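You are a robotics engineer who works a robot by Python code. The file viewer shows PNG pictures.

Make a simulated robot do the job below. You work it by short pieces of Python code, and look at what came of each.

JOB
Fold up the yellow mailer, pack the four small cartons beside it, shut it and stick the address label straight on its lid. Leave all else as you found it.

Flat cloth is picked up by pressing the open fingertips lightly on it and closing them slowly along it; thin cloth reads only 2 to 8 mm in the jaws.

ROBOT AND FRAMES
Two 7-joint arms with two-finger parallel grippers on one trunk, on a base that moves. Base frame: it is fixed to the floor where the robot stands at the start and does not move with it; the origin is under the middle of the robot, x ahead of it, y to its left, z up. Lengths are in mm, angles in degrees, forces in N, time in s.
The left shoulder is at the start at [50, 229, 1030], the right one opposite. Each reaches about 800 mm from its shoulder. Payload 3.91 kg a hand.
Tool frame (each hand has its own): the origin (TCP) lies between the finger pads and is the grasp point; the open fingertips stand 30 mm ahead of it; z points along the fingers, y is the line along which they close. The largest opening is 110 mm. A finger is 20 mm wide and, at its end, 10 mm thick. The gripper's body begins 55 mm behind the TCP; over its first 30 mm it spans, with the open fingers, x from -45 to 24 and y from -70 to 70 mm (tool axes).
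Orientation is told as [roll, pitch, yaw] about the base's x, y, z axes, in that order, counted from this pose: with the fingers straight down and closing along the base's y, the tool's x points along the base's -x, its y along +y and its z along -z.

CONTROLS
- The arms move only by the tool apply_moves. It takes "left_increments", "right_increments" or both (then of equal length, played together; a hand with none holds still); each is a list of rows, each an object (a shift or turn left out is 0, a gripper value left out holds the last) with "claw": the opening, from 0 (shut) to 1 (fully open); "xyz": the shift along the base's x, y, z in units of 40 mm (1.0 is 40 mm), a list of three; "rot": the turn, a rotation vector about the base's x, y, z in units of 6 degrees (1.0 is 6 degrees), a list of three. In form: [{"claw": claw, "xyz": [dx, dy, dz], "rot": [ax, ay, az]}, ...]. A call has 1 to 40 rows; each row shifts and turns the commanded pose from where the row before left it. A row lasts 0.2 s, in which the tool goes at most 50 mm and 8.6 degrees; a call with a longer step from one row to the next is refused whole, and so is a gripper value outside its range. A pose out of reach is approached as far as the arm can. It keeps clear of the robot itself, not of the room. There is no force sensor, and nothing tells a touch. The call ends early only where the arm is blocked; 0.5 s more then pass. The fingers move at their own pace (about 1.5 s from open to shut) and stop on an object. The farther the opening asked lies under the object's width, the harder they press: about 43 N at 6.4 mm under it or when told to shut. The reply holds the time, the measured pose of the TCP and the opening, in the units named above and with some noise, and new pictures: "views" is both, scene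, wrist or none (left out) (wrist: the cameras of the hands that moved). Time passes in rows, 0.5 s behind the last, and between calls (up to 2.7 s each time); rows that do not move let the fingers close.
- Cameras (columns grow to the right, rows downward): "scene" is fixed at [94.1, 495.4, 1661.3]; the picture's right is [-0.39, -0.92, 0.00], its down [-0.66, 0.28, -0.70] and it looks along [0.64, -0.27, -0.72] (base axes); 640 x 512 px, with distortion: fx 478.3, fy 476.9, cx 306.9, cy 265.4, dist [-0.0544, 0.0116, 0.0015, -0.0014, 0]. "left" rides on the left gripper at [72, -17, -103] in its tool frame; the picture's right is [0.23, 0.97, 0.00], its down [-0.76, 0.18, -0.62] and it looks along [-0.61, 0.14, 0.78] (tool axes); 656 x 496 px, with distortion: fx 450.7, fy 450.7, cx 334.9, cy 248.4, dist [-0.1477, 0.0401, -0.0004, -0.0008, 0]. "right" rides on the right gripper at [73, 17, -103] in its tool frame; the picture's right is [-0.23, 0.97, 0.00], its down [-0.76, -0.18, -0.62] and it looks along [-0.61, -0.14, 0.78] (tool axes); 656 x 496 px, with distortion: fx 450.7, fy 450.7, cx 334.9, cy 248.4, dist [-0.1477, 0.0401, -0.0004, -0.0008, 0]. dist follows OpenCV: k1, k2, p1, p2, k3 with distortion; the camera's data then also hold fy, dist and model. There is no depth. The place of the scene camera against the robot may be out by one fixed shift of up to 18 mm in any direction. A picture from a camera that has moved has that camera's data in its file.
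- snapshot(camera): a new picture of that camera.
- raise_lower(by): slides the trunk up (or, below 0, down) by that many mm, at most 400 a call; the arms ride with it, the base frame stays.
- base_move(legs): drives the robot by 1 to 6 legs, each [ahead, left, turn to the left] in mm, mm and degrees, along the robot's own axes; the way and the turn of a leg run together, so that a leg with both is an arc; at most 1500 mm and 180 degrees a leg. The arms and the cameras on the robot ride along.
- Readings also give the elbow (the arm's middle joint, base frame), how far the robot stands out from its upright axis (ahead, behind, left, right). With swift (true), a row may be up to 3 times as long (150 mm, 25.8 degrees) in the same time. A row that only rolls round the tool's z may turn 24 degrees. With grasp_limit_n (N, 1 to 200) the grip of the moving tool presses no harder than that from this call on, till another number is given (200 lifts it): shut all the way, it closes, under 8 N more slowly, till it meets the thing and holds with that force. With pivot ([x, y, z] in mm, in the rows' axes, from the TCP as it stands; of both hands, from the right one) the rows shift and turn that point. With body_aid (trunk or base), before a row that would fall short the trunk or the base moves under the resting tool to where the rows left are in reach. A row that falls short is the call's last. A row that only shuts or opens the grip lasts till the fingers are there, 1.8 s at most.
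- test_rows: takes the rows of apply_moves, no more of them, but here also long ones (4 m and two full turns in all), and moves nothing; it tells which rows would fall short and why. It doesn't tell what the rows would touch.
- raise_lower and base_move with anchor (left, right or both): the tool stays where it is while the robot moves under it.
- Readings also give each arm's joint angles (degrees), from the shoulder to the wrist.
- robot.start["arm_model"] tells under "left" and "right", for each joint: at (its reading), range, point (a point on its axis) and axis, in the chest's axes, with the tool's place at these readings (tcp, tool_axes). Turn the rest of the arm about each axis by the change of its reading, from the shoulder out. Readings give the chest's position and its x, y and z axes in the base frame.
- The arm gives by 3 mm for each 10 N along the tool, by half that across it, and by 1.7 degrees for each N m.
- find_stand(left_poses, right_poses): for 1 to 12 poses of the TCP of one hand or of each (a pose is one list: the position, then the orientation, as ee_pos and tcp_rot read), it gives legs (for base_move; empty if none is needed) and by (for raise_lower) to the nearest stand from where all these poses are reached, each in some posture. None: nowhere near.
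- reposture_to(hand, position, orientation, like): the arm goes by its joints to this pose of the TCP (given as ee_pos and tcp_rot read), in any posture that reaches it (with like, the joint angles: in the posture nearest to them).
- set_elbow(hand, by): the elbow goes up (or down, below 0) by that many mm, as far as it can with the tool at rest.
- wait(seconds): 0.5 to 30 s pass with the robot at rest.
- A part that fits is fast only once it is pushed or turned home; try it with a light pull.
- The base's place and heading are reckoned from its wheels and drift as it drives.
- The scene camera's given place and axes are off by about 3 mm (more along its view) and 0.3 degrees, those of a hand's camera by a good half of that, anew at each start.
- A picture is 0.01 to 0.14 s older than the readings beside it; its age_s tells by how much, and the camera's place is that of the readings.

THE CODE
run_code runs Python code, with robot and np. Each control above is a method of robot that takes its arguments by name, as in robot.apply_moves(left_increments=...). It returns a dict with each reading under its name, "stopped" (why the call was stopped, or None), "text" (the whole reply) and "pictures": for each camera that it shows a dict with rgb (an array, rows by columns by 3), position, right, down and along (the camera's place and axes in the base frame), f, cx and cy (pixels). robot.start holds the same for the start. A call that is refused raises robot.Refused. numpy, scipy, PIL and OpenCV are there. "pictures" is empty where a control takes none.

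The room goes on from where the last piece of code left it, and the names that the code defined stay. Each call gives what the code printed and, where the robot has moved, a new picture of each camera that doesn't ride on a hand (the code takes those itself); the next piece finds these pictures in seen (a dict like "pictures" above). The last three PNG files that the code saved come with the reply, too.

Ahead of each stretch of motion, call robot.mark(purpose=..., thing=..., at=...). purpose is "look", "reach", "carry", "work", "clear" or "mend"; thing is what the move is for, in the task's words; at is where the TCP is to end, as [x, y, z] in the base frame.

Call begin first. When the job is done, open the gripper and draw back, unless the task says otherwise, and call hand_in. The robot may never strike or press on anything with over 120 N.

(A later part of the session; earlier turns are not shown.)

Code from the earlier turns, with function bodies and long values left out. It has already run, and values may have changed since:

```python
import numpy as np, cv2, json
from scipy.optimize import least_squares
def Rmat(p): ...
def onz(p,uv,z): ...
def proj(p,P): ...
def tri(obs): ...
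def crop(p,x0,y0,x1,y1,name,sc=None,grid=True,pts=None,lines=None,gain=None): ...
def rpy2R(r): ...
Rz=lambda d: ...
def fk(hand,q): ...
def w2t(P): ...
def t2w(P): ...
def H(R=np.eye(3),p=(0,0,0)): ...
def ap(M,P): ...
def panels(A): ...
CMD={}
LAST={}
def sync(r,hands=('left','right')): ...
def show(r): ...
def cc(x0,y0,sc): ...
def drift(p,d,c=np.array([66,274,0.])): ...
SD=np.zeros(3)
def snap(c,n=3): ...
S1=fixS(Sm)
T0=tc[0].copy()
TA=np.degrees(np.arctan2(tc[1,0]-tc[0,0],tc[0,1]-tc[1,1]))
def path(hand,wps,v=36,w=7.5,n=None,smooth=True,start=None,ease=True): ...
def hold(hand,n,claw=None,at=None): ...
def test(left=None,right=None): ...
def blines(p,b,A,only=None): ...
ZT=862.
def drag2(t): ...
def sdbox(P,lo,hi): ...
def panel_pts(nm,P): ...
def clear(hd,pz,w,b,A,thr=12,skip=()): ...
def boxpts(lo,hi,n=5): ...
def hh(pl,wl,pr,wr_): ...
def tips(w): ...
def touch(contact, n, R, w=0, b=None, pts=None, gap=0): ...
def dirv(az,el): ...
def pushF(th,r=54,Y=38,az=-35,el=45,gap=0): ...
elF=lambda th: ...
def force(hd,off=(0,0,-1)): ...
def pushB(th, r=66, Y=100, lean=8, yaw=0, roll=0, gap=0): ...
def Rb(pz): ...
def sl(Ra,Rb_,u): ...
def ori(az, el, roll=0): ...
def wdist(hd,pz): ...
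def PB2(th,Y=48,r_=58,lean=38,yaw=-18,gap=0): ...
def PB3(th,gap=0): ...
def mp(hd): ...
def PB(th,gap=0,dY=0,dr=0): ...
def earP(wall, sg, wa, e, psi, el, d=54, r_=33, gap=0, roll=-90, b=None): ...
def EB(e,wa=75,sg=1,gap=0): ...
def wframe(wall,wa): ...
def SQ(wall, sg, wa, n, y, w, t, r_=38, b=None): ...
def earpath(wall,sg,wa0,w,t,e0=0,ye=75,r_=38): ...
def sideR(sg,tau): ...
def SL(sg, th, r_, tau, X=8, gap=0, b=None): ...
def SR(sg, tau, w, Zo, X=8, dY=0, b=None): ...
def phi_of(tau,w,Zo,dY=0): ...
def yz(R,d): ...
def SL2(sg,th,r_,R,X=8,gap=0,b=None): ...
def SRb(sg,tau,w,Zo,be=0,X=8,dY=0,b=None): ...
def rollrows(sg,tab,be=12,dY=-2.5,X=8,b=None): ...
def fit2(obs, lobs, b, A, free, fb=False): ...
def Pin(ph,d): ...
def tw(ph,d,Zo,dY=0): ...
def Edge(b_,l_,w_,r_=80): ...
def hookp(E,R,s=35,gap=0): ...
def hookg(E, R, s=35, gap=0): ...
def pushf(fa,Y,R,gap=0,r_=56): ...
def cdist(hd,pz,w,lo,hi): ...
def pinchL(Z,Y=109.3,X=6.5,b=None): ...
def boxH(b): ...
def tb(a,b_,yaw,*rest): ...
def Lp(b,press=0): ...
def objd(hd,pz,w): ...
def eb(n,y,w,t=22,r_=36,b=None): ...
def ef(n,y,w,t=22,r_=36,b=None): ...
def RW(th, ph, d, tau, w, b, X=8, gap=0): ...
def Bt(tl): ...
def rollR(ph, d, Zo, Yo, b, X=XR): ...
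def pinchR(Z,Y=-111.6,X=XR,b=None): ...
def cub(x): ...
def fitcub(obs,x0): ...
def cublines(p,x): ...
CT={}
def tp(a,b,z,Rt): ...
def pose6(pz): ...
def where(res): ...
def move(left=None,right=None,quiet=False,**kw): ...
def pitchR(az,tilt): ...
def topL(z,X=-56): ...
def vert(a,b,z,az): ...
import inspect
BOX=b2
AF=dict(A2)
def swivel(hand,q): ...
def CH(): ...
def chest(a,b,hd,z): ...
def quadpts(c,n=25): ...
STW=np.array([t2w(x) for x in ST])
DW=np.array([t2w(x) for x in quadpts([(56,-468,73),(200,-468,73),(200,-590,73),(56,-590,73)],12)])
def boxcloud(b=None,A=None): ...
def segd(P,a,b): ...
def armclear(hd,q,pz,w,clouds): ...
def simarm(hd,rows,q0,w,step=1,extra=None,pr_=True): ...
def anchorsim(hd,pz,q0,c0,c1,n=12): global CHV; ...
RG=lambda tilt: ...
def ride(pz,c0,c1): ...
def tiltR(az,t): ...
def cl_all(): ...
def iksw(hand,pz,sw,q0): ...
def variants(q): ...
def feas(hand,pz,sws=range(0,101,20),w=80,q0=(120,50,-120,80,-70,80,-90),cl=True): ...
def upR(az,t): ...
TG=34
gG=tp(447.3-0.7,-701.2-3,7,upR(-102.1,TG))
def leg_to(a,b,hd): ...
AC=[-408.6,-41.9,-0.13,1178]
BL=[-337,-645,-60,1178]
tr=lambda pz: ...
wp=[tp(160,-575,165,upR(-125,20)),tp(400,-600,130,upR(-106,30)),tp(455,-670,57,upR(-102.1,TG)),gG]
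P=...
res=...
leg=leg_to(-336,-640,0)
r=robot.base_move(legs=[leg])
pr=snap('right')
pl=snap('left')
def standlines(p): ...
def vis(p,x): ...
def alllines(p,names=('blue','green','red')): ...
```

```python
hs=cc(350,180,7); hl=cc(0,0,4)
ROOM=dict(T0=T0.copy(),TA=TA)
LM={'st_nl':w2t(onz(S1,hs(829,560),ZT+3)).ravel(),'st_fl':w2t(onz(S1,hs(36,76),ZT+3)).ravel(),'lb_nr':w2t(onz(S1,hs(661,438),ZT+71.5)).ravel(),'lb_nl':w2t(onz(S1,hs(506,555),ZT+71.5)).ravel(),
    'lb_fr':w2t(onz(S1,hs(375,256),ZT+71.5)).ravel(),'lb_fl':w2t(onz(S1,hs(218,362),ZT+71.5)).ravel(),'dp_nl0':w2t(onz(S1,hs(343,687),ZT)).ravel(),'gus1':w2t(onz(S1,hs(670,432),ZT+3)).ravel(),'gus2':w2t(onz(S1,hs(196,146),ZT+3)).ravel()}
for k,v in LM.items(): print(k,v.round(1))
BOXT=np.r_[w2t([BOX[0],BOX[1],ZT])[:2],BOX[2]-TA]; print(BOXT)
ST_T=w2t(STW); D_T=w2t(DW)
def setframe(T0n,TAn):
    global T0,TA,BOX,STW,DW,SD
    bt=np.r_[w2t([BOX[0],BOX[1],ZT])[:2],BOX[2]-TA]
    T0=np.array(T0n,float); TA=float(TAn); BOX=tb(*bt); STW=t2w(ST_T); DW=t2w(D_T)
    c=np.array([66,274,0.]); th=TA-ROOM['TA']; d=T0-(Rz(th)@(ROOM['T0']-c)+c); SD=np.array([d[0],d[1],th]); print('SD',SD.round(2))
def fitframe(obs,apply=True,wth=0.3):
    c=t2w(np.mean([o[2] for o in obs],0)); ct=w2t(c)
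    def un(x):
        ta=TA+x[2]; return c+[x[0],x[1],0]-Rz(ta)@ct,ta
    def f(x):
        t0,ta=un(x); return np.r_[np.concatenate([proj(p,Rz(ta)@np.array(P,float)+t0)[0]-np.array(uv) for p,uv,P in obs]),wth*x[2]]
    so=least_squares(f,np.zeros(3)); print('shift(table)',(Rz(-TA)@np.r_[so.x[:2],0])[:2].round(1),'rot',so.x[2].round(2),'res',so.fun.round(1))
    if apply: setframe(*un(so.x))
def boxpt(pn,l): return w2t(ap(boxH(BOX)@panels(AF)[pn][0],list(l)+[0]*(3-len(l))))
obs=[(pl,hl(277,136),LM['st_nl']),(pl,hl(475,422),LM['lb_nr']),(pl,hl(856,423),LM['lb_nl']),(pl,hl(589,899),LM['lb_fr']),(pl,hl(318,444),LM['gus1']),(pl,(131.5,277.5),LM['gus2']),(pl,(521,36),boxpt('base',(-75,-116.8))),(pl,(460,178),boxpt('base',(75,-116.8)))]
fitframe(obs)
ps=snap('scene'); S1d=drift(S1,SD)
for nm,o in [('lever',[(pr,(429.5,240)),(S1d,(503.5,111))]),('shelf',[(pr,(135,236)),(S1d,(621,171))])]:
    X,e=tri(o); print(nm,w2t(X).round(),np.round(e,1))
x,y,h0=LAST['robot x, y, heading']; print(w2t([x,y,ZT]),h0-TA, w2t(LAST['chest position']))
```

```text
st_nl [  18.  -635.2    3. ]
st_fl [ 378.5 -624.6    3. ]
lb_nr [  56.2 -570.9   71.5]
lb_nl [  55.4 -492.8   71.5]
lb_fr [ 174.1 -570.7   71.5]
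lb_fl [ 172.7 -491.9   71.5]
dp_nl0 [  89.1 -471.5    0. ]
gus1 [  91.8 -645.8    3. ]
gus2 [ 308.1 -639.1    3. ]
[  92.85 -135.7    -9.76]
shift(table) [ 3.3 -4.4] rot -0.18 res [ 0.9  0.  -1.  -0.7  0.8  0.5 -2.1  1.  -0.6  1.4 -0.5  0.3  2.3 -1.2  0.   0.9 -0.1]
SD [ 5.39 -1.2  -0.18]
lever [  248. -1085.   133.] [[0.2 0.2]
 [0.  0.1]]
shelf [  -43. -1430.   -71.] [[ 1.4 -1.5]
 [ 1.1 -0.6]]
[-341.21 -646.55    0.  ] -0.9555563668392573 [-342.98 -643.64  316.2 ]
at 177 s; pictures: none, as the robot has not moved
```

```python
def stand_now():
    M=H(np.array(LAST['chest axes']).T,LAST['chest position']); p=w2t(M[:3,3]); return [p[0],p[1],np.degrees(np.arctan2(M[1,0],M[0,0]))-TA,M[2,3]]
AC=stand_now(); print(np.round(AC,1))
BL=[-337,-645,-63,1178]
gG=tp(447.3-0.7,-701.2-3,7,upR(-102.1,TG))
NEAR=tp(165,-570,170,upR(-112,25))
SIDE=ride(NEAR,BL,AC); print(w2t(SIDE[0]).round())
CHV=None
feas('left',SIDE,range(45,106,15),cl=False)
qs,e=iksw('left',SIDE,-68,[80,130,-80,120,-50,70,-70]); print(qs.round(),e)
q0=np.array(LAST['left_joint angles'])
for s in np.linspace(0,1,9):
    q=q0*(1-s)+qs*s; p_,R_,_=fk('left',q); pz=[ap(CH(),p_),CH()[:3,:3]@R_]
    print(round(s,2),w2t(pz[0]+30*pz[1][:,2]).round(),armclear('left',q,pz,30,cl_all()))
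for hd_ in (0,-15,-25,-32,-40,-50,-63):
    c=[-338,-645,hd_,1178]; CHV=chest(*c); print(hd_,armclear('left',qs,ride(SIDE,AC,c),90,cl_all()))
CHV=chest(*BL)
P1=path('left',[tp(400,-598,130,upR(-104,31)),tp(455,-670,57,upR(-102.1,TG)),gG],start=NEAR)
qL=simarm('left',P1,qs,90,2)
CHV=None
```

```text
[-343.  -643.6   -0.5 1178.2]
[-186. -154.  197.]
  sw 45 d 330  [38, 151, -75, 122, -26, 57, -98] m-3 [38, 151, -75, 122, 154, -57, 82] m-3 
  sw 60 d 330  [53, 147, -75, 122, -40, 64, -86] m0 [53, 147, -75, 122, 140, -64, 94] m0 
  sw 75 d 330  [68, 144, -76, 122, -50, 74, -75] m2 [68, 144, -76, 122, 130, -74, 105] m2 
  sw 90 d 330  [84, 141, -78, 122, -59, 85, -68] m5 [84, 141, -78, 122, 121, -85, 112] m5 
  sw 105 d 330  [101, 139, -81, 122, -66, 96, -61] m8 [101, 139, -81, 122, 114, -96, 119] m8 
[ 61. 146. -76. 122. -46.  69. -80.] 1.7487309808218414e-13
0.0 [  -2. -405.  273.] {'stand': (235, 'body'), 'disp': (210, 'tip-'), 'box': (180, 'tip+')}
0.12 [  -8. -395.  243.] {'stand': (259, 'tip-'), 'disp': (188, 'tip-'), 'box': (148, 'body')}
0.25 [ -17. -379.  216.] {'stand': (277, 'tip-'), 'disp': (173, 'tip-'), 'box': (117, 'body')}
0.38 [ -30. -355.  192.] {'stand': (306, 'tip-'), 'disp': (172, 'tip-'), 'box': (112, 'body')}
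0.5 [ -47. -323.  172.] {'stand': (343, 'tip-'), 'disp': (190, 'tip-'), 'box': (90, 'body')}
0.62 [ -72. -286.  156.] {'stand': (350, 'up'), 'disp': (222, 'tip-'), 'box': (107, 'tip-')}
0.75 [-103. -245.  149.] {'stand': (350, 'up'), 'disp': (269, 'tip-'), 'box': (107, 'tip-')}
0.88 [-140. -203.  153.] {'stand': (350, 'up'), 'disp': (327, 'tip-'), 'box': (145, 'tip-')}
1.0 [-178. -164.  170.] {'stand': (350, 'up'), 'disp': (365, 'up'), 'box': (192, 'tip-')}
0 {'stand': (347, 'up'), 'disp': (362, 'up'), 'box': (175, 'tip-')}
-15 {'stand': (291, 'up'), 'disp': (283, 'tip+'), 'box': (97, 'tip-')}
-25 {'stand': (252, 'up'), 'disp': (214, 'tip+'), 'box': (37, 'fin-')}
-32 {'stand': (224, 'up'), 'disp': (170, 'tip+'), 'box': (36, 'body')}
-40 {'stand': (193, 'up'), 'disp': (127, 'tip+'), 'box': (38, 'body')}
-50 {'stand': (155, 'up'), 'disp': (92, 'tip-'), 'box': (100, 'wr')}
-63 {'stand': (97, 'cam'), 'disp': (92, 'tip+'), 'box': (176, 'fore')}
0 [ 184. -567.  170.] [ 61. 143. -76. 118. -45.  70. -81.] 0.0 sw -68 d 349 {'stand': (99, 'cam'), 'disp': (92, 'tip+'), 'box': (168, 'fore')}
2 [ 255. -565.  165.] [ 60. 133. -76. 102. -44.  73. -84.] 0.0 sw -69 d 416 {'stand': (100, 'tip-'), 'disp': (87, 'tip+'), 'box': (146, 'fore')}
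4 [ 324. -575.  154.] [ 58. 121. -74.  84. -44.  76. -86.] 0.0 sw -70 d 479 {'stand': (90, 'cam'), 'disp': (106, 'tip+'), 'box': (117, 'elb')}
6 [ 390. -595.  134.] [ 57. 107. -72.  64. -45.  80. -89.] 0.0 sw -73 d 537 {'stand': (72, 'cam'), 'disp': (149, 'tip+'), 'box': (108, 'elb')}
8 [ 439. -630.  100.] [ 58.  91. -68.  44. -49.  83. -92.] 0.0 sw -80 d 581 {'stand': (56, 'cam'), 'disp': (171, 'elb'), 'box': (141, 'elb')}
10 [ 454. -676.   49.] [ 57.  80. -69.  32. -49.  81. -95.] 0.0 sw -80 d 596 {'stand': (43, 'tip+'), 'disp': (138, 'elb'), 'box': (182, 'elb')}
12 [ 447. -704.    7.] [ 53.  76. -69.  33. -46.  75. -95.] 0.0 sw -77 d 596 {'stand': (11, 'tip+'), 'disp': (121, 'elb'), 'box': (195, 'elb')}
min {'stand': (11, 'tip+', 12), 'disp': (87, 'tip+', 2), 'box': (108, 'elb', 5)} maxerr 0.0
at 177 s; pictures: none, as the robot has not moved
```

```python
NEAR=tp(160,-585,178,upR(-112,17))
SIDE=ride(NEAR,BL,AC)
qs,e=iksw('left',SIDE,-72,[60,140,-76,120,-50,70,-70]); print(qs.round(),e)
for hd_ in (-25,-32,-40,-63,-66):
    c=[-338,-645,hd_,1178]; CHV=chest(*c); print(hd_,armclear('left',qs,ride(SIDE,AC,c),30,cl_all()))
CHV=None
p6=pose6(SIDE)
r=robot.reposture_to(hand='left',position=p6[:3],orientation=p6[3:],like=[float(v) for v in qs]); LAST.update(r); sync(r); show(r)
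print(np.round(swivel('left',np.array(LAST['left_joint angles']))), r['stands out'])
```

```text
[ 62. 143. -68. 127. -54.  73. -66.] 1.6757210702856774e-13
-25 {'stand': (252, 'up'), 'disp': (201, 'tip+'), 'box': (66, 'fin-')}
-32 {'stand': (224, 'up'), 'disp': (160, 'tip+'), 'box': (52, 'body')}
-40 {'stand': (193, 'up'), 'disp': (124, 'tip+'), 'box': (70, 'body')}
-63 {'stand': (75, 'body'), 'disp': (101, 'tip+'), 'box': (193, 'elb')}
-66 {'stand': (48, 'body'), 'disp': (101, 'tip+'), 'box': (185, 'elb')}
t 180.4 stopped None
left [ 333.8  228.5 1068.8] [ -0.1  17.2 148.9] w 30.0 err [0. 0. 0.] [0. 0. 0.] q [ 62. 143. -68. 127. -54.  73. -67.] elb [  43.   82. 1297.]
right [ 789.5 -391.4 1173.3] [  0.2 -14.7 -36.7] w 74.2 err [0. 0. 0.] [0. 0. 0.] q [ 146.   47. -124.  112.  -67.   92.  -72.] elb [ 637. -643. 1358.]
[-72. 310.  75.] [458.0, 295.0, 570.0, 514.0]
at 180 s; pictures: scene
```

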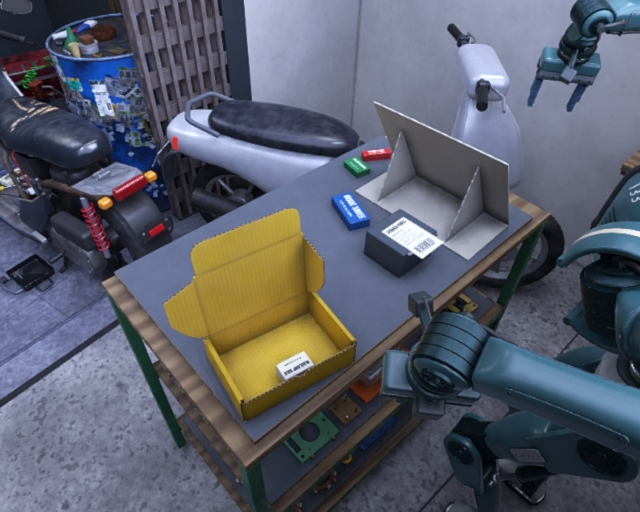

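```python
leg=leg_to(-336,-646,-63); print(leg)
r=robot.base_move(legs=[leg]); LAST.update(r); sync(r); print(r['text'])
print(np.round(stand_now(),1))
pl=snap('left'); ps=snap('scene')
crop(pl,0,0,656,496,'l.png',2,lines=alllines(pl)+blines(pl,BOX,AF,only=['f','oR','b','wR','lid']))
```

```text
[4.211952061911167, 3.47224526623694, -62.04444363316074]
t: 183.5
left_ee_pos: [780.8, -43.3, 1068.2]
left_tcp_rot: [-0.1, 17.1, 87.1]
left_width: 30.0
left_joint angles: [61.9, 142.9, -68.3, 126.6, -53.9, 72.6, -66.8]
left_elbow: [514.7, 144.7, 1296.3]
right_ee_pos: [450.5, -737.2, 1173.0]
right_tcp_rot: [0.3, -14.7, -98.5]
right_width: 74.2
right_joint angles: [146.0, 46.6, -124.3, 112.0, -67.4, 91.8, -72.1]
right_elbow: [158.4, -723.3, 1358.6]
trunk travel left (down, up): [-398.0, 105.0]
robot x, y, heading: [329.6, -279.2, -43.6]
stands out: [458.0, 295.0, 570.0, 514.0]
chest position: [330.1, -274.7, 1177.9]
chest axes: [[0.7225, -0.6914, 0.0], [0.6914, 0.7225, -0.0004], [0.0003, 0.0003, 1.0]]
[-336.8 -643.8  -62.2 1177.9]
at 184 s; pictures: scene, l.png
```

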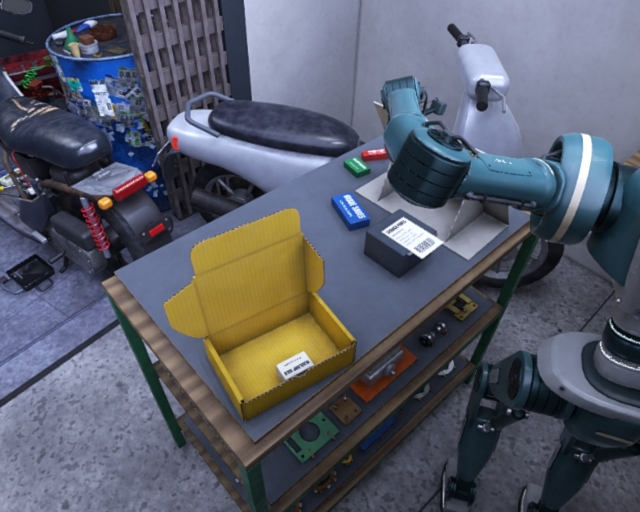

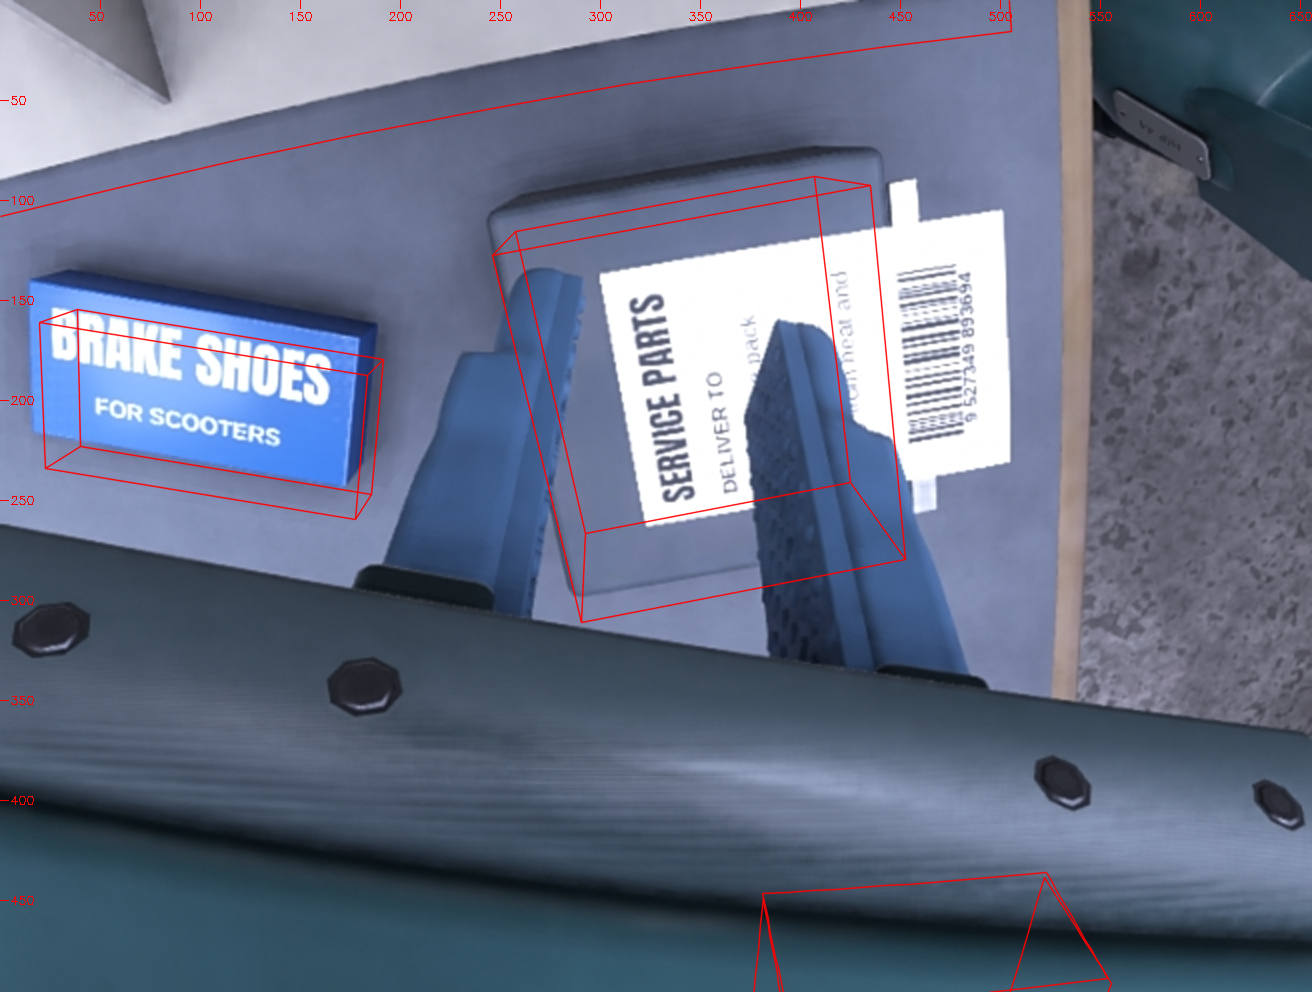

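```python
obs=[(pl,(501.3,105),LM['lb_nr']),(pl,(505,230.5),LM['lb_nl']),(pl,(299.5,136.3),LM['lb_fr']),(pl,(323,262.8),LM['lb_fl']),(pl,(85.5,51),LM['gus2'])]
fitframe(obs)
PL_LABEL=pl
xb=fitcub([(pl,(15,140),(1,-1,1)),(pl,(180,169),(-1,-1,1)),(pl,(172.5,243),(-1,1,1)),(pl,(17,215),(1,1,1)),(pl,(188.5,161.5),(-1,-1,0)),(pl,(35,134.5),(1,-1,0)),(pl,(182,232),(-1,1,0))],CT['blue'])
print(CT['blue'])
print(np.round(stand_now(),1))
gG=tp(447.3-0.7,-701.2-3,7,upR(-102.1,TG))
PRE=tp(456,-660,72,upR(-102.1,TG))
P1=path('left',[tp(400,-595,135,upR(-104,29)),PRE]); P1[1][2]=92
qL=simarm('left',P1+path('left',[gG],start=PRE),LAST['left_joint angles'],92,2)
test(left=P1+path('left',[gG],start=PRE))
```

```text
shift(table) [-3.1 -7.9] rot -0.82 res [ 1.   0.5 -0.1  1.1 -1.2 -2.9 -1.5 -1.2  2.4  2.8 -0.2]
SD [ 9.44  0.25 -1.  ]
[ 320.5 -548.4  -20.1  114.2   54.3   25. ] res 0.7
[ 319.1  -545.38  -20.14  115.08   53.86   24.65]
[-332.5 -642.9  -61.4 1177.9]
0 [ 183. -564.  177.] [ 62. 141. -69. 122. -54.  73. -69.] 0.0 sw -72 d 330 {'stand': (92, 'cam'), 'disp': (100, 'tip+'), 'box': (176, 'fore')}
2 [ 253. -561.  173.] [ 61. 131. -70. 106. -53.  76. -74.] 0.0 sw -73 d 400 {'stand': (96, 'cam'), 'disp': (95, 'tip+'), 'box': (142, 'elb')}
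4 [ 322. -571.  160.] [ 60. 119. -70.  88. -52.  78. -79.] 0.0 sw -75 d 466 {'stand': (88, 'cam'), 'disp': (108, 'tip+'), 'box': (106, 'elb')}
6 [ 387. -591.  140.] [ 60. 106. -69.  68. -51.  81. -84.] 0.0 sw -78 d 528 {'stand': (72, 'cam'), 'disp': (148, 'tip+'), 'box': (95, 'elb')}
8 [ 436. -625.  105.] [ 60.  91. -68.  48. -52.  83. -89.] 0.0 sw -82 d 573 {'stand': (56, 'cam'), 'disp': (173, 'elb'), 'box': (125, 'elb')}
10 [ 456. -660.   72.] [ 61.  81. -67.  35. -53.  83. -92.] 0.0 sw -85 d 593 {'stand': (65, 'tip+'), 'disp': (145, 'elb'), 'box': (164, 'elb')}
12 [ 451. -683.   38.] [ 57.  79. -68.  36. -50.  78. -92.] 0.0 sw -81 d 592 {'stand': (32, 'tip+'), 'disp': (133, 'elb'), 'box': (172, 'elb')}
14 [ 447. -704.    7.] [ 54.  75. -69.  35. -48.  74. -93.] 0.0 sw -79 d 593 {'stand': (10, 'tip+'), 'disp': (119, 'elb'), 'box': (185, 'elb')}
min {'stand': (10, 'tip+', 14), 'disp': (95, 'tip+', 2), 'box': (95, 'elb', 6)} maxerr 0.0
15 rows: every row is in reach
at 184 s; pictures: scene
```

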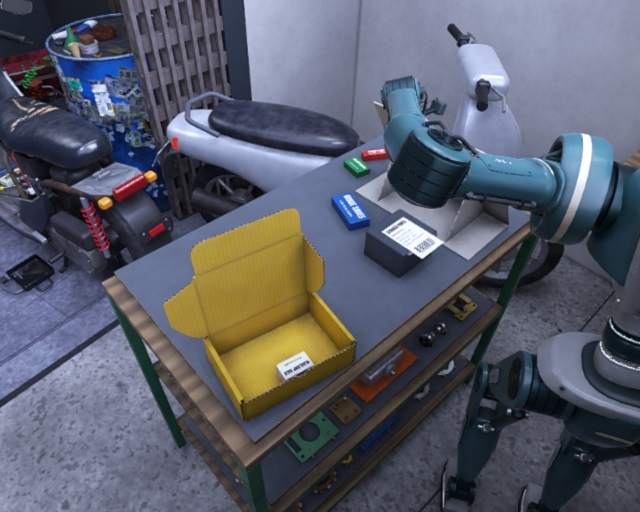

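```python
robot.mark(purpose='reach',thing='green carton',at=[float(v) for v in gG[0]])
r=move(left=P1)
pl=snap('left'); ps=snap('scene')
crop(pl,0,0,656,496,'l.png',2,lines=alllines(pl))
crop(ps,300,60,560,280,'s.png',5)
```

```text
t 186.7 stopped None
left [1085.5  -35.5  958.8] [ 0.2 34.  95.7] w 92.2 err [ 0.38  0.01 -0.07] [-0.02  0.17  0.06] q [ 59.  81. -64.  35. -54.  84. -92.] elb [ 778.   34. 1148.]
right [ 450.1 -737.6 1172.9] [  0.3 -14.7 -98.5] w 74.2 err [-0.4 -0.4 -0.1] [0. 0. 0.] q [ 146.   47. -124.  112.  -67.   92.  -72.] elb [ 160. -718. 1356.]
at 187 s; pictures: scene, l.png, s.png
```

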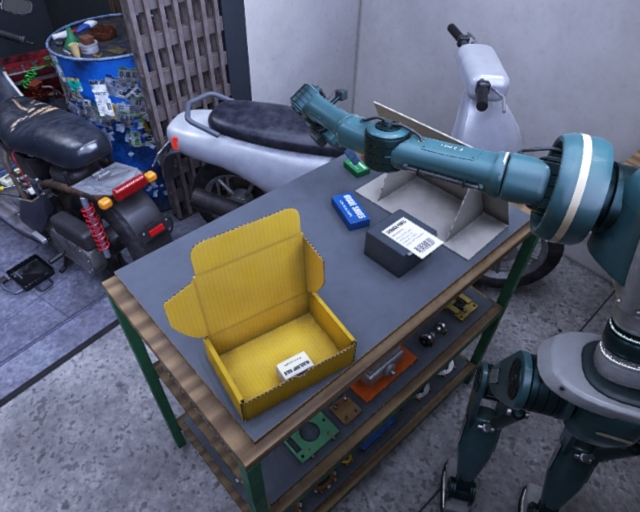

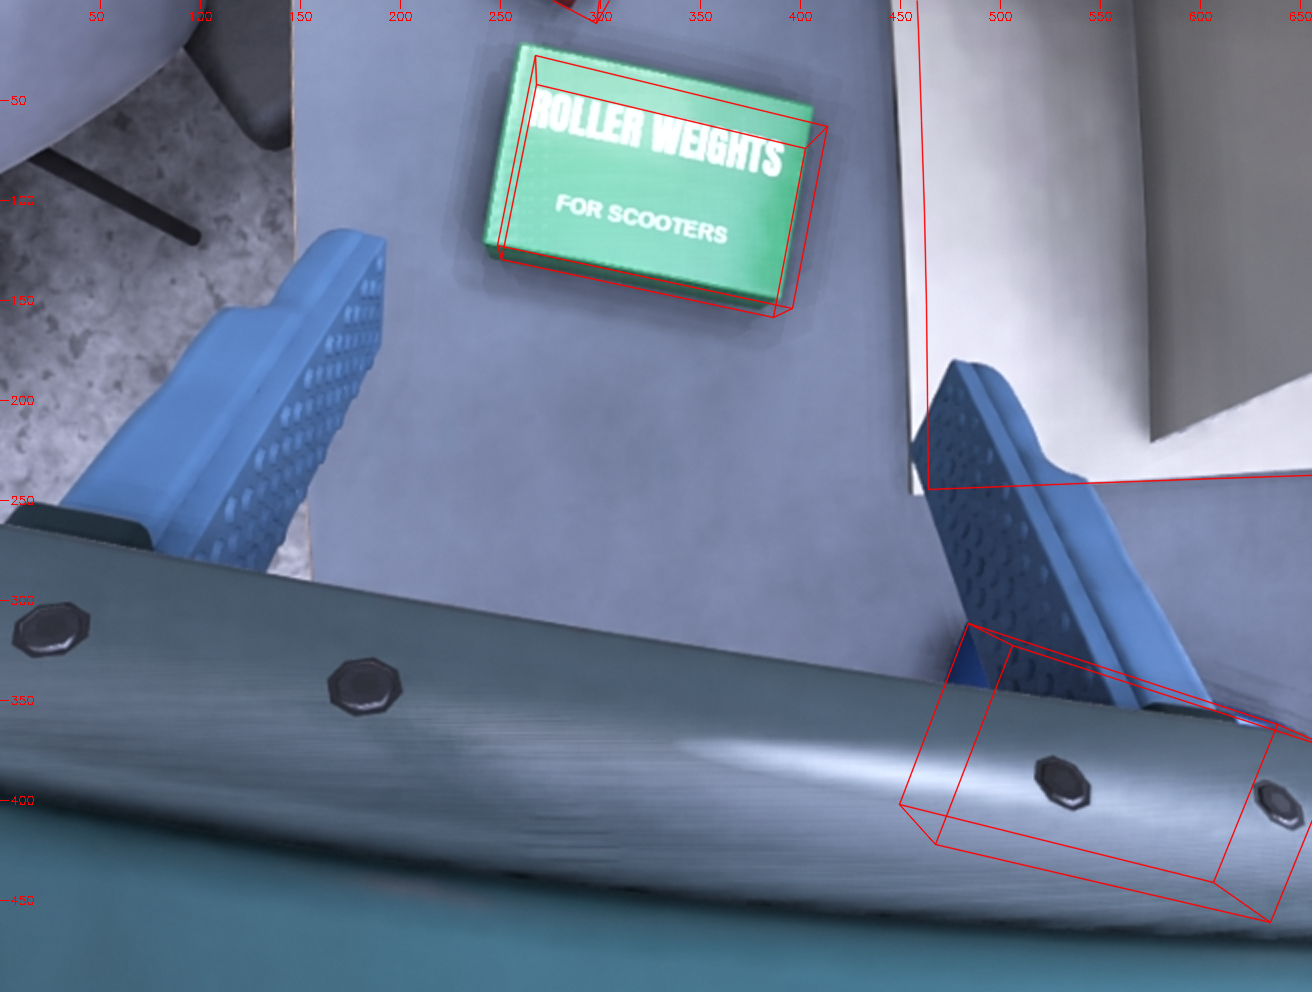

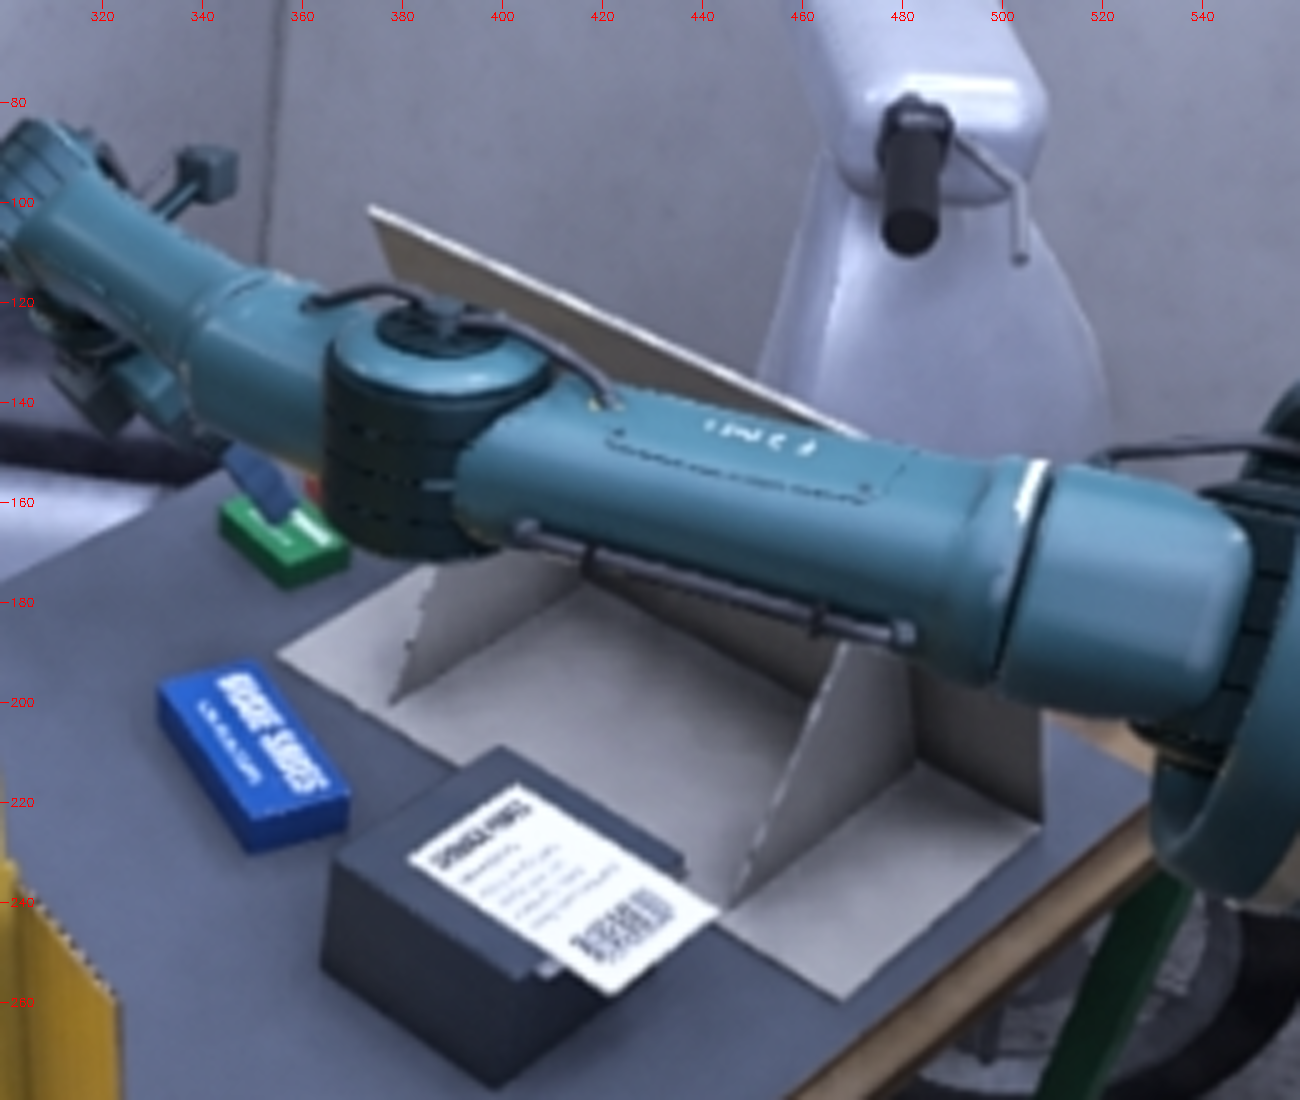

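```python
S1d=drift(S1,SD)
xg=fitcub([(pl,(260,21.7),(1,-1,1)),(pl,(406.5,53),(-1,-1,1)),(pl,(388.5,149.5),(-1,1,1)),(pl,(242.3,121),(1,1,1)),(pl,(243.5,128),(1,1,0)),(pl,(381,154.5),(-1,1,0))],CT['green'])
for z in (19,):
    print([w2t(onz(pl,uv,ZT+z)).round(1).tolist() for uv in [(260,21.7),(406.5,53),(388.5,149.5),(242.3,121)]])
print(w2t(onz(pl,(456,246.5),ZT+3)),LM['st_fl'],w2t(onz(pl,(575.5,221),ZT+3)),LM['gus2'])
```

```text
[ 450.4 -703.9  -10.9   68.9   46.6   17. ] res 0.8
[[[479.7, -732.2, 19.0]], [[412.3, -719.8, 19.0]], [[421.8, -674.5, 19.0]], [[488.2, -687.3, 19.0]]]
[[ 381.78 -626.72    3.  ]] [ 378.51 -624.6     3.  ] [[ 309.67 -638.94    3.  ]] [ 308.08 -639.08    3.  ]
at 187 s; pictures: none, as the robot has not moved
```

```python
CT['green']=np.array([450.4,-703.5,-10.9,69,46,18])
u=np.array([np.cos(np.radians(-100.9)),np.sin(np.radians(-100.9))])
c=np.array([451.2,-703.6])+3.5*u
gG=tp(c[0],c[1],8.0,upR(-100.9,TG))
D=path('left',[gG],v=26)+hold('left',1,0,at=gG)
test(left=D)
r=move(left=D,grasp_limit_n=20)
pl=snap('left')
crop(pl,0,0,656,496,'l.png',2,lines=alllines(pl))
```

```text
6 rows: every row is in reach
t 189.9 stopped None
left [1093.1  -83.   896.9] [ 0.2 34.1 96.7] w 67.3 err [-0.72 -0.97  2.03] [-0.12  0.15 -0.14] q [ 53.  74. -65.  34. -51.  74. -92.] elb [ 791.    9. 1125.]
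right [ 450.1 -737.6 1172.9] [  0.3 -14.7 -98.5] w 74.2 err [-0.4 -0.4 -0.1] [0. 0. 0.] q [ 146.   47. -124.  112.  -67.   92.  -72.] elb [ 160. -718. 1356.]
at 190 s; pictures: scene, l.png
```

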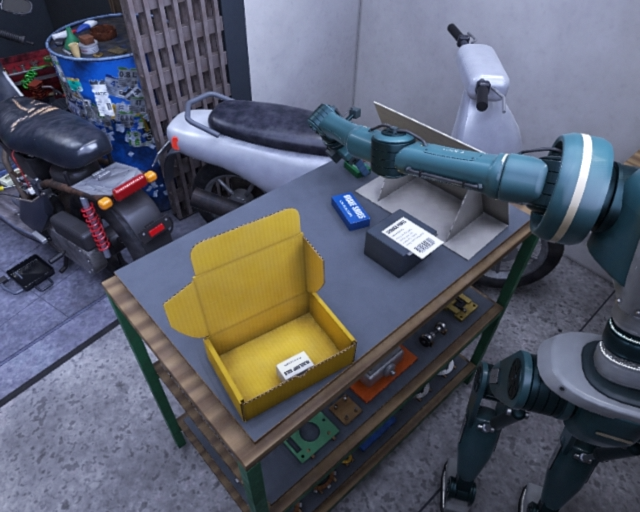

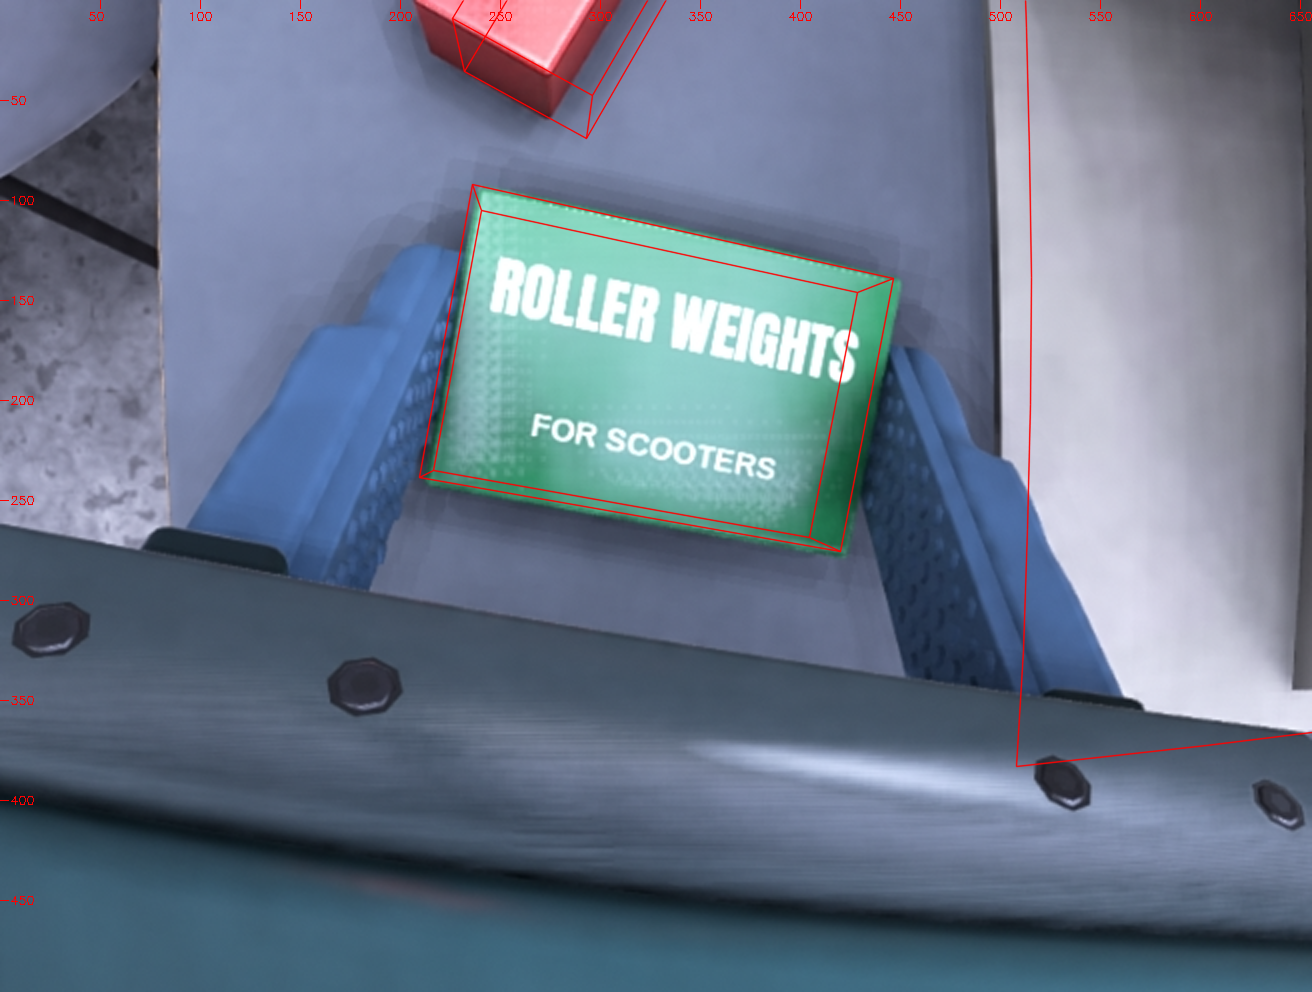

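```python
def handH(hd): return H(rpy2R(LAST[hd+'_tcp_rot']),LAST[hd+'_ee_pos'])
GH=np.linalg.inv(handH('left'))@H(Rz(TA-100.9),t2w([450.2,-703.0,0]))
print(GH.round(2))
print([w2t(onz(pl,uv,ZT+z)).round(1).tolist() for uv,z in [((214,25),0),((274,58),0),((277,35),22),((277,35),20)]])
print([w2t(cub(CT['red'])(s)).round(1).tolist() for s in [(-1,1,0),(-1,-1,0)]])
print('stand far edge',[w2t(onz(pl,uv,ZT+3)).round(1).tolist() for uv in [(495,0),(501,225)]])
NEAR=tp(160,-585,178,upR(-112,20))
P2=path('left',[tp(454,-680,60,upR(-101,TG)),tp(400,-598,135,upR(-104,29)),NEAR])
qL2=simarm('left',P2,LAST['left_joint angles'],69,4)
test(left=P2)
AC=stand_now()
CT['red']=np.array([457,-791,-118.3,85,24,22])
ur=np.array([np.cos(np.radians(61.7)),np.sin(np.radians(61.7))])
GRIP=t2w(np.array([np.array([310,-1080,120.])+s*np.array([.7,-.7,0]) for s in range(-20,200,20)]+[[248,-1085,133]]))
for BR,TRD in (([-335,-730,42,1178],22),([-335,-740,38,1178],26)):
    c=CT['red'][:2]-10*ur; gR=tp(c[0],c[1],9,upR(61.7,TRD))
    CHV=chest(*BR); pz=ride(CMD['right'],AC,BR); print(BR,w2t(pz[0]).round(),w2t(ap(CHV,[50,-229,0])).round())
    PRE=[gR[0]-75*gR[1][:,2],gR[1]]
    P1=path('right',[tp(260,-800,275,upR(100,-5)),tp(385,-870,170,upR(66,18)),PRE,gR],start=pz)
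    qR=simarm('right',P1,LAST['right_joint angles'],50,2)
    print(armclear('right',qR,gR,50,{'grip':GRIP,'plate':STW[STW[:,2]>ZT+20]}))
CHV=None
```

```text
[[ 0.83 -0.    0.56 -9.63]
 [-0.   -1.    0.    0.14]
 [ 0.56 -0.   -0.83 35.63]
 [ 0.    0.    0.    1.  ]]
[[[489.0, -760.5, 0.0]], [[468.2, -749.2, 0.0]], [[467.4, -749.2, 22.0]], [[467.3, -749.9, 20.0]]]
[[482.8, -756.9, 0.0], [461.7, -745.6, 0.0]]
stand far edge [[[386.3, -775.3, 3.0]], [[383.7, -690.4, 3.0]]]
0 [ 452. -699.   25.] [ 54.  76. -64.  35. -52.  76. -91.] 0.0 sw -83 d 593 {'stand': (31, 'tip+'), 'disp': (123, 'elb'), 'box': (182, 'elb')}
4 [ 424. -616.  120.] [ 57.  96. -65.  54. -52.  83. -86.] 0.0 sw -81 d 561 {'stand': (57, 'cam'), 'disp': (187, 'tip+'), 'box': (114, 'elb')}
8 [ 307. -574.  164.] [ 59. 122. -70.  92. -50.  77. -79.] 0.0 sw -73 d 453 {'stand': (90, 'cam'), 'disp': (109, 'tip+'), 'box': (114, 'elb')}
12 [ 175. -581.  178.] [ 61. 140. -69. 123. -51.  72. -69.] 0.0 sw -71 d 325 {'stand': (83, 'body'), 'disp': (101, 'tip+'), 'box': (178, 'fore')}
13 [ 160. -585.  178.] [ 61. 141. -68. 127. -52.  71. -68.] 0.0 sw -71 d 310 {'stand': (79, 'body'), 'disp': (101, 'tip-'), 'box': (185, 'fore')}
min {'stand': (31, 'tip+', 0), 'disp': (97, 'tip+', 10), 'box': (97, 'elb', 6)} maxerr 0.0
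14 rows: every row is in reach
[-335, -730, 42, 1178] [ 135. -644.  311.] [-145. -867.  316.]
0 [ 147. -656.  282.] [ 147.   48. -125.  112.  -67.   93.  -69.] 0.0 sw 66 d 373 {'stand': (34, 'tip-'), 'disp': (208, 'tip+'), 'box': (353, 'body')}
2 [ 166. -692.  281.] [ 150.   54. -129.  111.  -67.   96.  -61.] 0.0 sw 70 d 377 {'stand': (36, 'tip+'), 'disp': (217, 'tip+'), 'box': (381, 'cam')}
4 [ 191. -727.  280.] [ 152.   59. -133.  108.  -68.   99.  -53.] 0.0 sw 75 d 389 {'stand': (38, 'tip+'), 'disp': (231, 'tip+'), 'box': (389, 'cam')}
6 [ 219. -761.  278.] [ 154.   63. -136.  103.  -70.  102.  -47.] 0.0 sw 79 d 410 {'stand': (65, 'tip+'), 'disp': (254, 'tip+'), 'box': (412, 'cam')}
8 [ 251. -792.  276.] [ 154.   66. -139.   96.  -71.  105.  -42.] 0.0 sw 82 d 438 {'stand': (97, 'tip+'), 'disp': (283, 'tip-'), 'box': (449, 'cam')}
10 [ 292. -822.  262.] [ 155.   72. -140.   89.  -74.  102.  -39.] 0.0 sw 88 d 463 {'stand': (123, 'tip+'), 'disp': (295, 'tip-'), 'box': (500, 'cam')}
12 [ 341. -851.  222.] [ 153.   79. -142.   82.  -77.   94.  -38.] 0.0 sw 91 d 488 {'stand': (124, 'tip-'), 'disp': (305, 'tip-'), 'box': (558, 'cam')}
14 [ 383. -870.  173.] [ 148.   83. -143.   75.  -75.   81.  -36.] 0.0 sw 89 d 509 {'stand': (112, 'tip-'), 'disp': (316, 'tip-'), 'box': (612, 'cam')}
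16 [ 421. -848.  117.] [ 131.   75. -144.   66.  -62.   65.  -40.] 0.0 sw 73 d 533 {'stand': (65, 'tip-'), 'disp': (306, 'tip-'), 'box': (605, 'body')}
18 [ 444. -816.   58.] [ 113.   68. -140.   58.  -50.   54.  -45.] 0.0 sw 60 d 552 {'stand': (28, 'tip-'), 'disp': (287, 'body'), 'box': (587, 'body')}
20 [ 452. -800.    9.] [ 100.   62. -136.   51.  -43.   49.  -49.] 0.0 sw 53 d 567 {'stand': (17, 'body'), 'disp': (273, 'body'), 'box': (574, 'body')}
min {'stand': (17, 'body', 20), 'disp': (208, 'tip+', 0), 'box': (353, 'body', 0)} maxerr 0.0
{'grip': (166, 'fore'), 'plate': (17, 'body')}
[-335, -740, 38, 1178] [ 140. -687.  311.] [-155. -890.  316.]
0 [ 152. -695.  282.] [ 146.   47. -125.  111.  -67.   92.  -70.] 0.0 sw 66 d 376 {'stand': (35, 'tip+'), 'disp': (217, 'tip+'), 'box': (388, 'body')}
2 [ 172. -720.  281.] [ 148.   50. -128.  109.  -67.   94.  -61.] 0.0 sw 68 d 388 {'stand': (35, 'tip+'), 'disp': (227, 'tip+'), 'box': (399, 'cam')}
4 [ 196. -745.  280.] [ 148.   54. -132.  104.  -67.   96.  -54.] 0.0 sw 71 d 406 {'stand': (49, 'tip+'), 'disp': (241, 'tip+'), 'box': (402, 'cam')}
6 [ 225. -771.  278.] [ 149.   56. -135.   98.  -67.   98.  -48.] 0.0 sw 73 d 429 {'stand': (74, 'tip+'), 'disp': (261, 'tip+'), 'box': (421, 'cam')}
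8 [ 256. -797.  275.] [ 148.   58. -137.   91.  -67.   99.  -42.] 0.0 sw 74 d 457 {'stand': (102, 'tip+'), 'disp': (286, 'tip-'), 'box': (456, 'cam')}
10 [ 297. -824.  258.] [ 147.   64. -139.   85.  -68.   95.  -40.] 0.0 sw 79 d 477 {'stand': (123, 'tip-'), 'disp': (296, 'tip-'), 'box': (506, 'cam')}
12 [ 345. -853.  218.] [ 144.   69. -140.   78.  -69.   86.  -39.] 0.0 sw 80 d 499 {'stand': (123, 'tip-'), 'disp': (306, 'tip-'), 'box': (563, 'cam')}
14 [ 385. -870.  170.] [ 137.   73. -141.   72.  -66.   74.  -37.] 0.0 sw 78 d 517 {'stand': (110, 'tip-'), 'disp': (316, 'tip-'), 'box': (614, 'cam')}
16 [ 420. -849.  113.] [ 122.   69. -139.   65.  -57.   60.  -42.] 0.0 sw 68 d 536 {'stand': (65, 'tip-'), 'disp': (307, 'tip-'), 'box': (609, 'body')}
18 [ 443. -819.   55.] [ 107.   63. -134.   57.  -47.   51.  -47.] 0.0 sw 60 d 555 {'stand': (28, 'tip-'), 'disp': (289, 'body'), 'box': (594, 'body')}
20 [ 452. -800.    9.] [  96.   57. -131.   49.  -40.   47.  -51.] 0.0 sw 55 d 571 {'stand': (18, 'fin-'), 'disp': (274, 'body'), 'box': (578, 'body')}
min {'stand': (18, 'fin-', 20), 'disp': (217, 'tip+', 0), 'box': (388, 'body', 0)} maxerr 0.0
{'grip': (151, 'fore'), 'plate': (18, 'fin-')}
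at 190 s; pictures: scene
```

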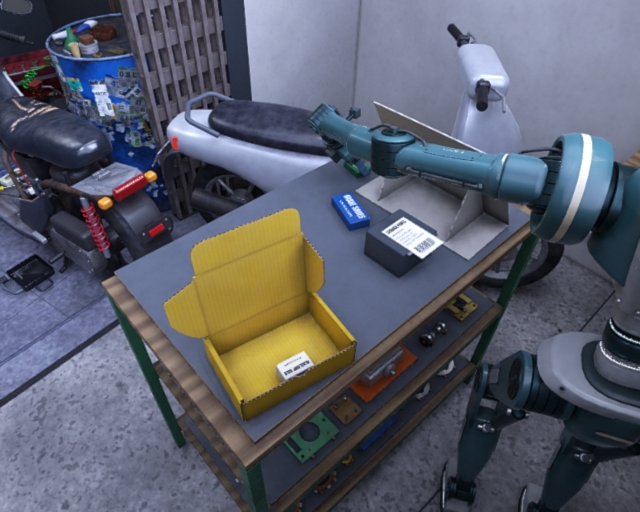

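```python
robot.mark(purpose='carry',thing='green carton',at=[float(v) for v in NEAR[0]])
r=move(left=P2)
print(r['left_width'])
AC=stand_now(); BR=[-338,-750,35,1178]
qL=np.array(LAST['left_joint angles']); qR=np.array(LAST['right_joint angles'])
for s in np.linspace(0,1,9):
    c=np.array(AC)*(1-s)+np.array(BR)*s; CHV=chest(*c)
    print(round(s,2),armclear('left',qL,ride(CMD['left'],AC,c),69,cl_all()),armclear('right',qR,ride(CMD['right'],AC,c),74,{'stand':STW,'grip':GRIP}))
CHV=None
pl=snap('left'); crop(pl,0,0,656,496,'l.png',1)
```

```text
t 193.2 stopped None
left [ 782.1  -61.  1068.6] [-0.3 20.  85.5] w 67.3 err [-0.61 -0.84  0.41] [-0.02 -0.28 -0.03] q [ 63. 141. -68. 127. -52.  72. -67.] elb [ 523.  147. 1291.]
right [ 450.2 -737.5 1172.9] [  0.3 -14.7 -98.5] w 74.2 err [-0.3 -0.3 -0.1] [0. 0. 0.] q [ 146.   47. -124.  112.  -68.   92.  -72.] elb [ 160. -724. 1360.]
67.3
0.0 {'stand': (79, 'body'), 'disp': (101, 'tip-'), 'box': (184, 'fore')} {'stand': (468, 'cam'), 'grip': (578, 'cam')}
0.12 {'stand': (147, 'cam'), 'disp': (101, 'tip+'), 'box': (155, 'wr')} {'stand': (418, 'cam'), 'grip': (485, 'tip+')}
0.25 {'stand': (185, 'up'), 'disp': (115, 'tip+'), 'box': (82, 'body')} {'stand': (367, 'cam'), 'grip': (392, 'tip+')}
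0.38 {'stand': (224, 'up'), 'disp': (160, 'tip+'), 'box': (60, 'body')} {'stand': (316, 'cam'), 'grip': (311, 'tip+')}
0.5 {'stand': (263, 'up'), 'disp': (224, 'tip-'), 'box': (107, 'tip-')} {'stand': (264, 'cam'), 'grip': (251, 'tip+')}
0.62 {'stand': (303, 'up'), 'disp': (301, 'tip-'), 'box': (148, 'tip-')} {'stand': (213, 'cam'), 'grip': (238, 'tip+')}
0.75 {'stand': (341, 'up'), 'disp': (383, 'tip-'), 'box': (232, 'tip-')} {'stand': (165, 'cam'), 'grip': (262, 'tip-')}
0.88 {'stand': (377, 'up'), 'disp': (437, 'up'), 'box': (333, 'tip-')} {'stand': (93, 'tip+'), 'grip': (298, 'tip-')}
1.0 {'stand': (412, 'up'), 'disp': (479, 'up'), 'box': (439, 'tip-')} {'stand': (32, 'tip+'), 'grip': (340, 'elb')}
at 193 s; pictures: scene, l.png
```

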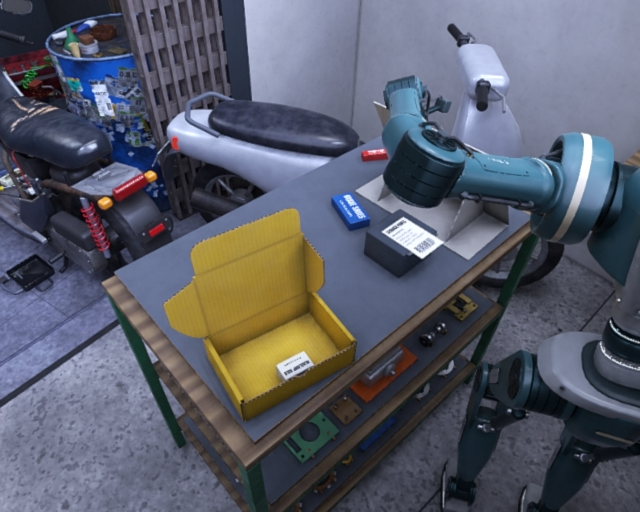

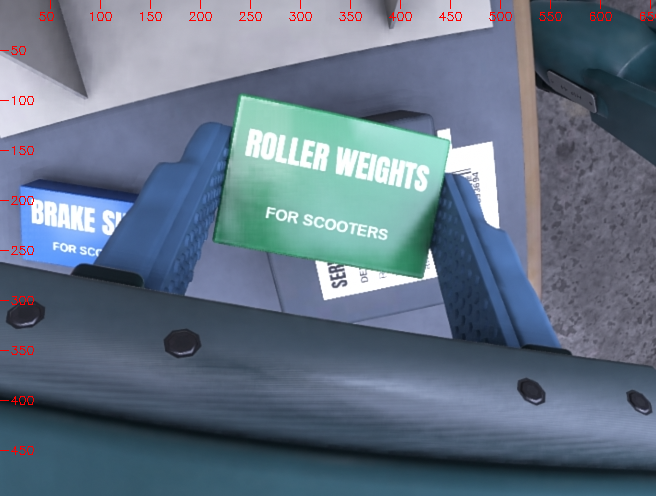

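```python
c=CT['red'][:2]-10*ur; TRD=23; gR=tp(c[0],c[1],9,upR(61.7,TRD))
robot.mark(purpose='reach',thing='red carton',at=[float(v) for v in gR[0]])
leg=leg_to(-339,-750,35); print(leg)
r=robot.base_move(legs=[leg]); LAST.update(r); sync(r); print(r['text'])
print(np.round(stand_now(),1))
pr=snap('right'); ps=snap('scene')
crop(pr,0,0,656,496,'r.png',2,lines=alllines(pr,['blue','red']))
```

```text
[21.33743568391805, -114.36691381501883, 96.33171357017717]
t: 197.8
left_ee_pos: [83.8, 44.4, 1069.5]
left_tcp_rot: [0.3, 20.0, -176.5]
left_width: 67.3
left_joint angles: [62.4, 140.8, -68.2, 126.6, -52.1, 71.9, -66.9]
left_elbow: [-84.3, -238.1, 1292.3]
right_ee_pos: [800.0, -193.9, 1173.3]
right_tcp_rot: [0.3, -14.7, -0.7]
right_width: 74.2
right_joint angles: [145.9, 46.6, -124.4, 112.0, -67.5, 91.7, -72.1]
right_elbow: [824.1, -488.8, 1358.8]
trunk travel left (down, up): [-399.0, 104.0]
robot x, y, heading: [357.2, -374.3, 54.0]
stands out: [458.0, 295.0, 569.0, 515.0]
chest position: [358.1, -375.0, 1177.7]
chest axes: [[0.5881, 0.8088, 0.0], [-0.8088, 0.5881, 0.0001], [0.0001, 0.0, 1.0]]
[-336.2 -746.9   36.3 1177.7]
at 198 s; pictures: scene, r.png
```

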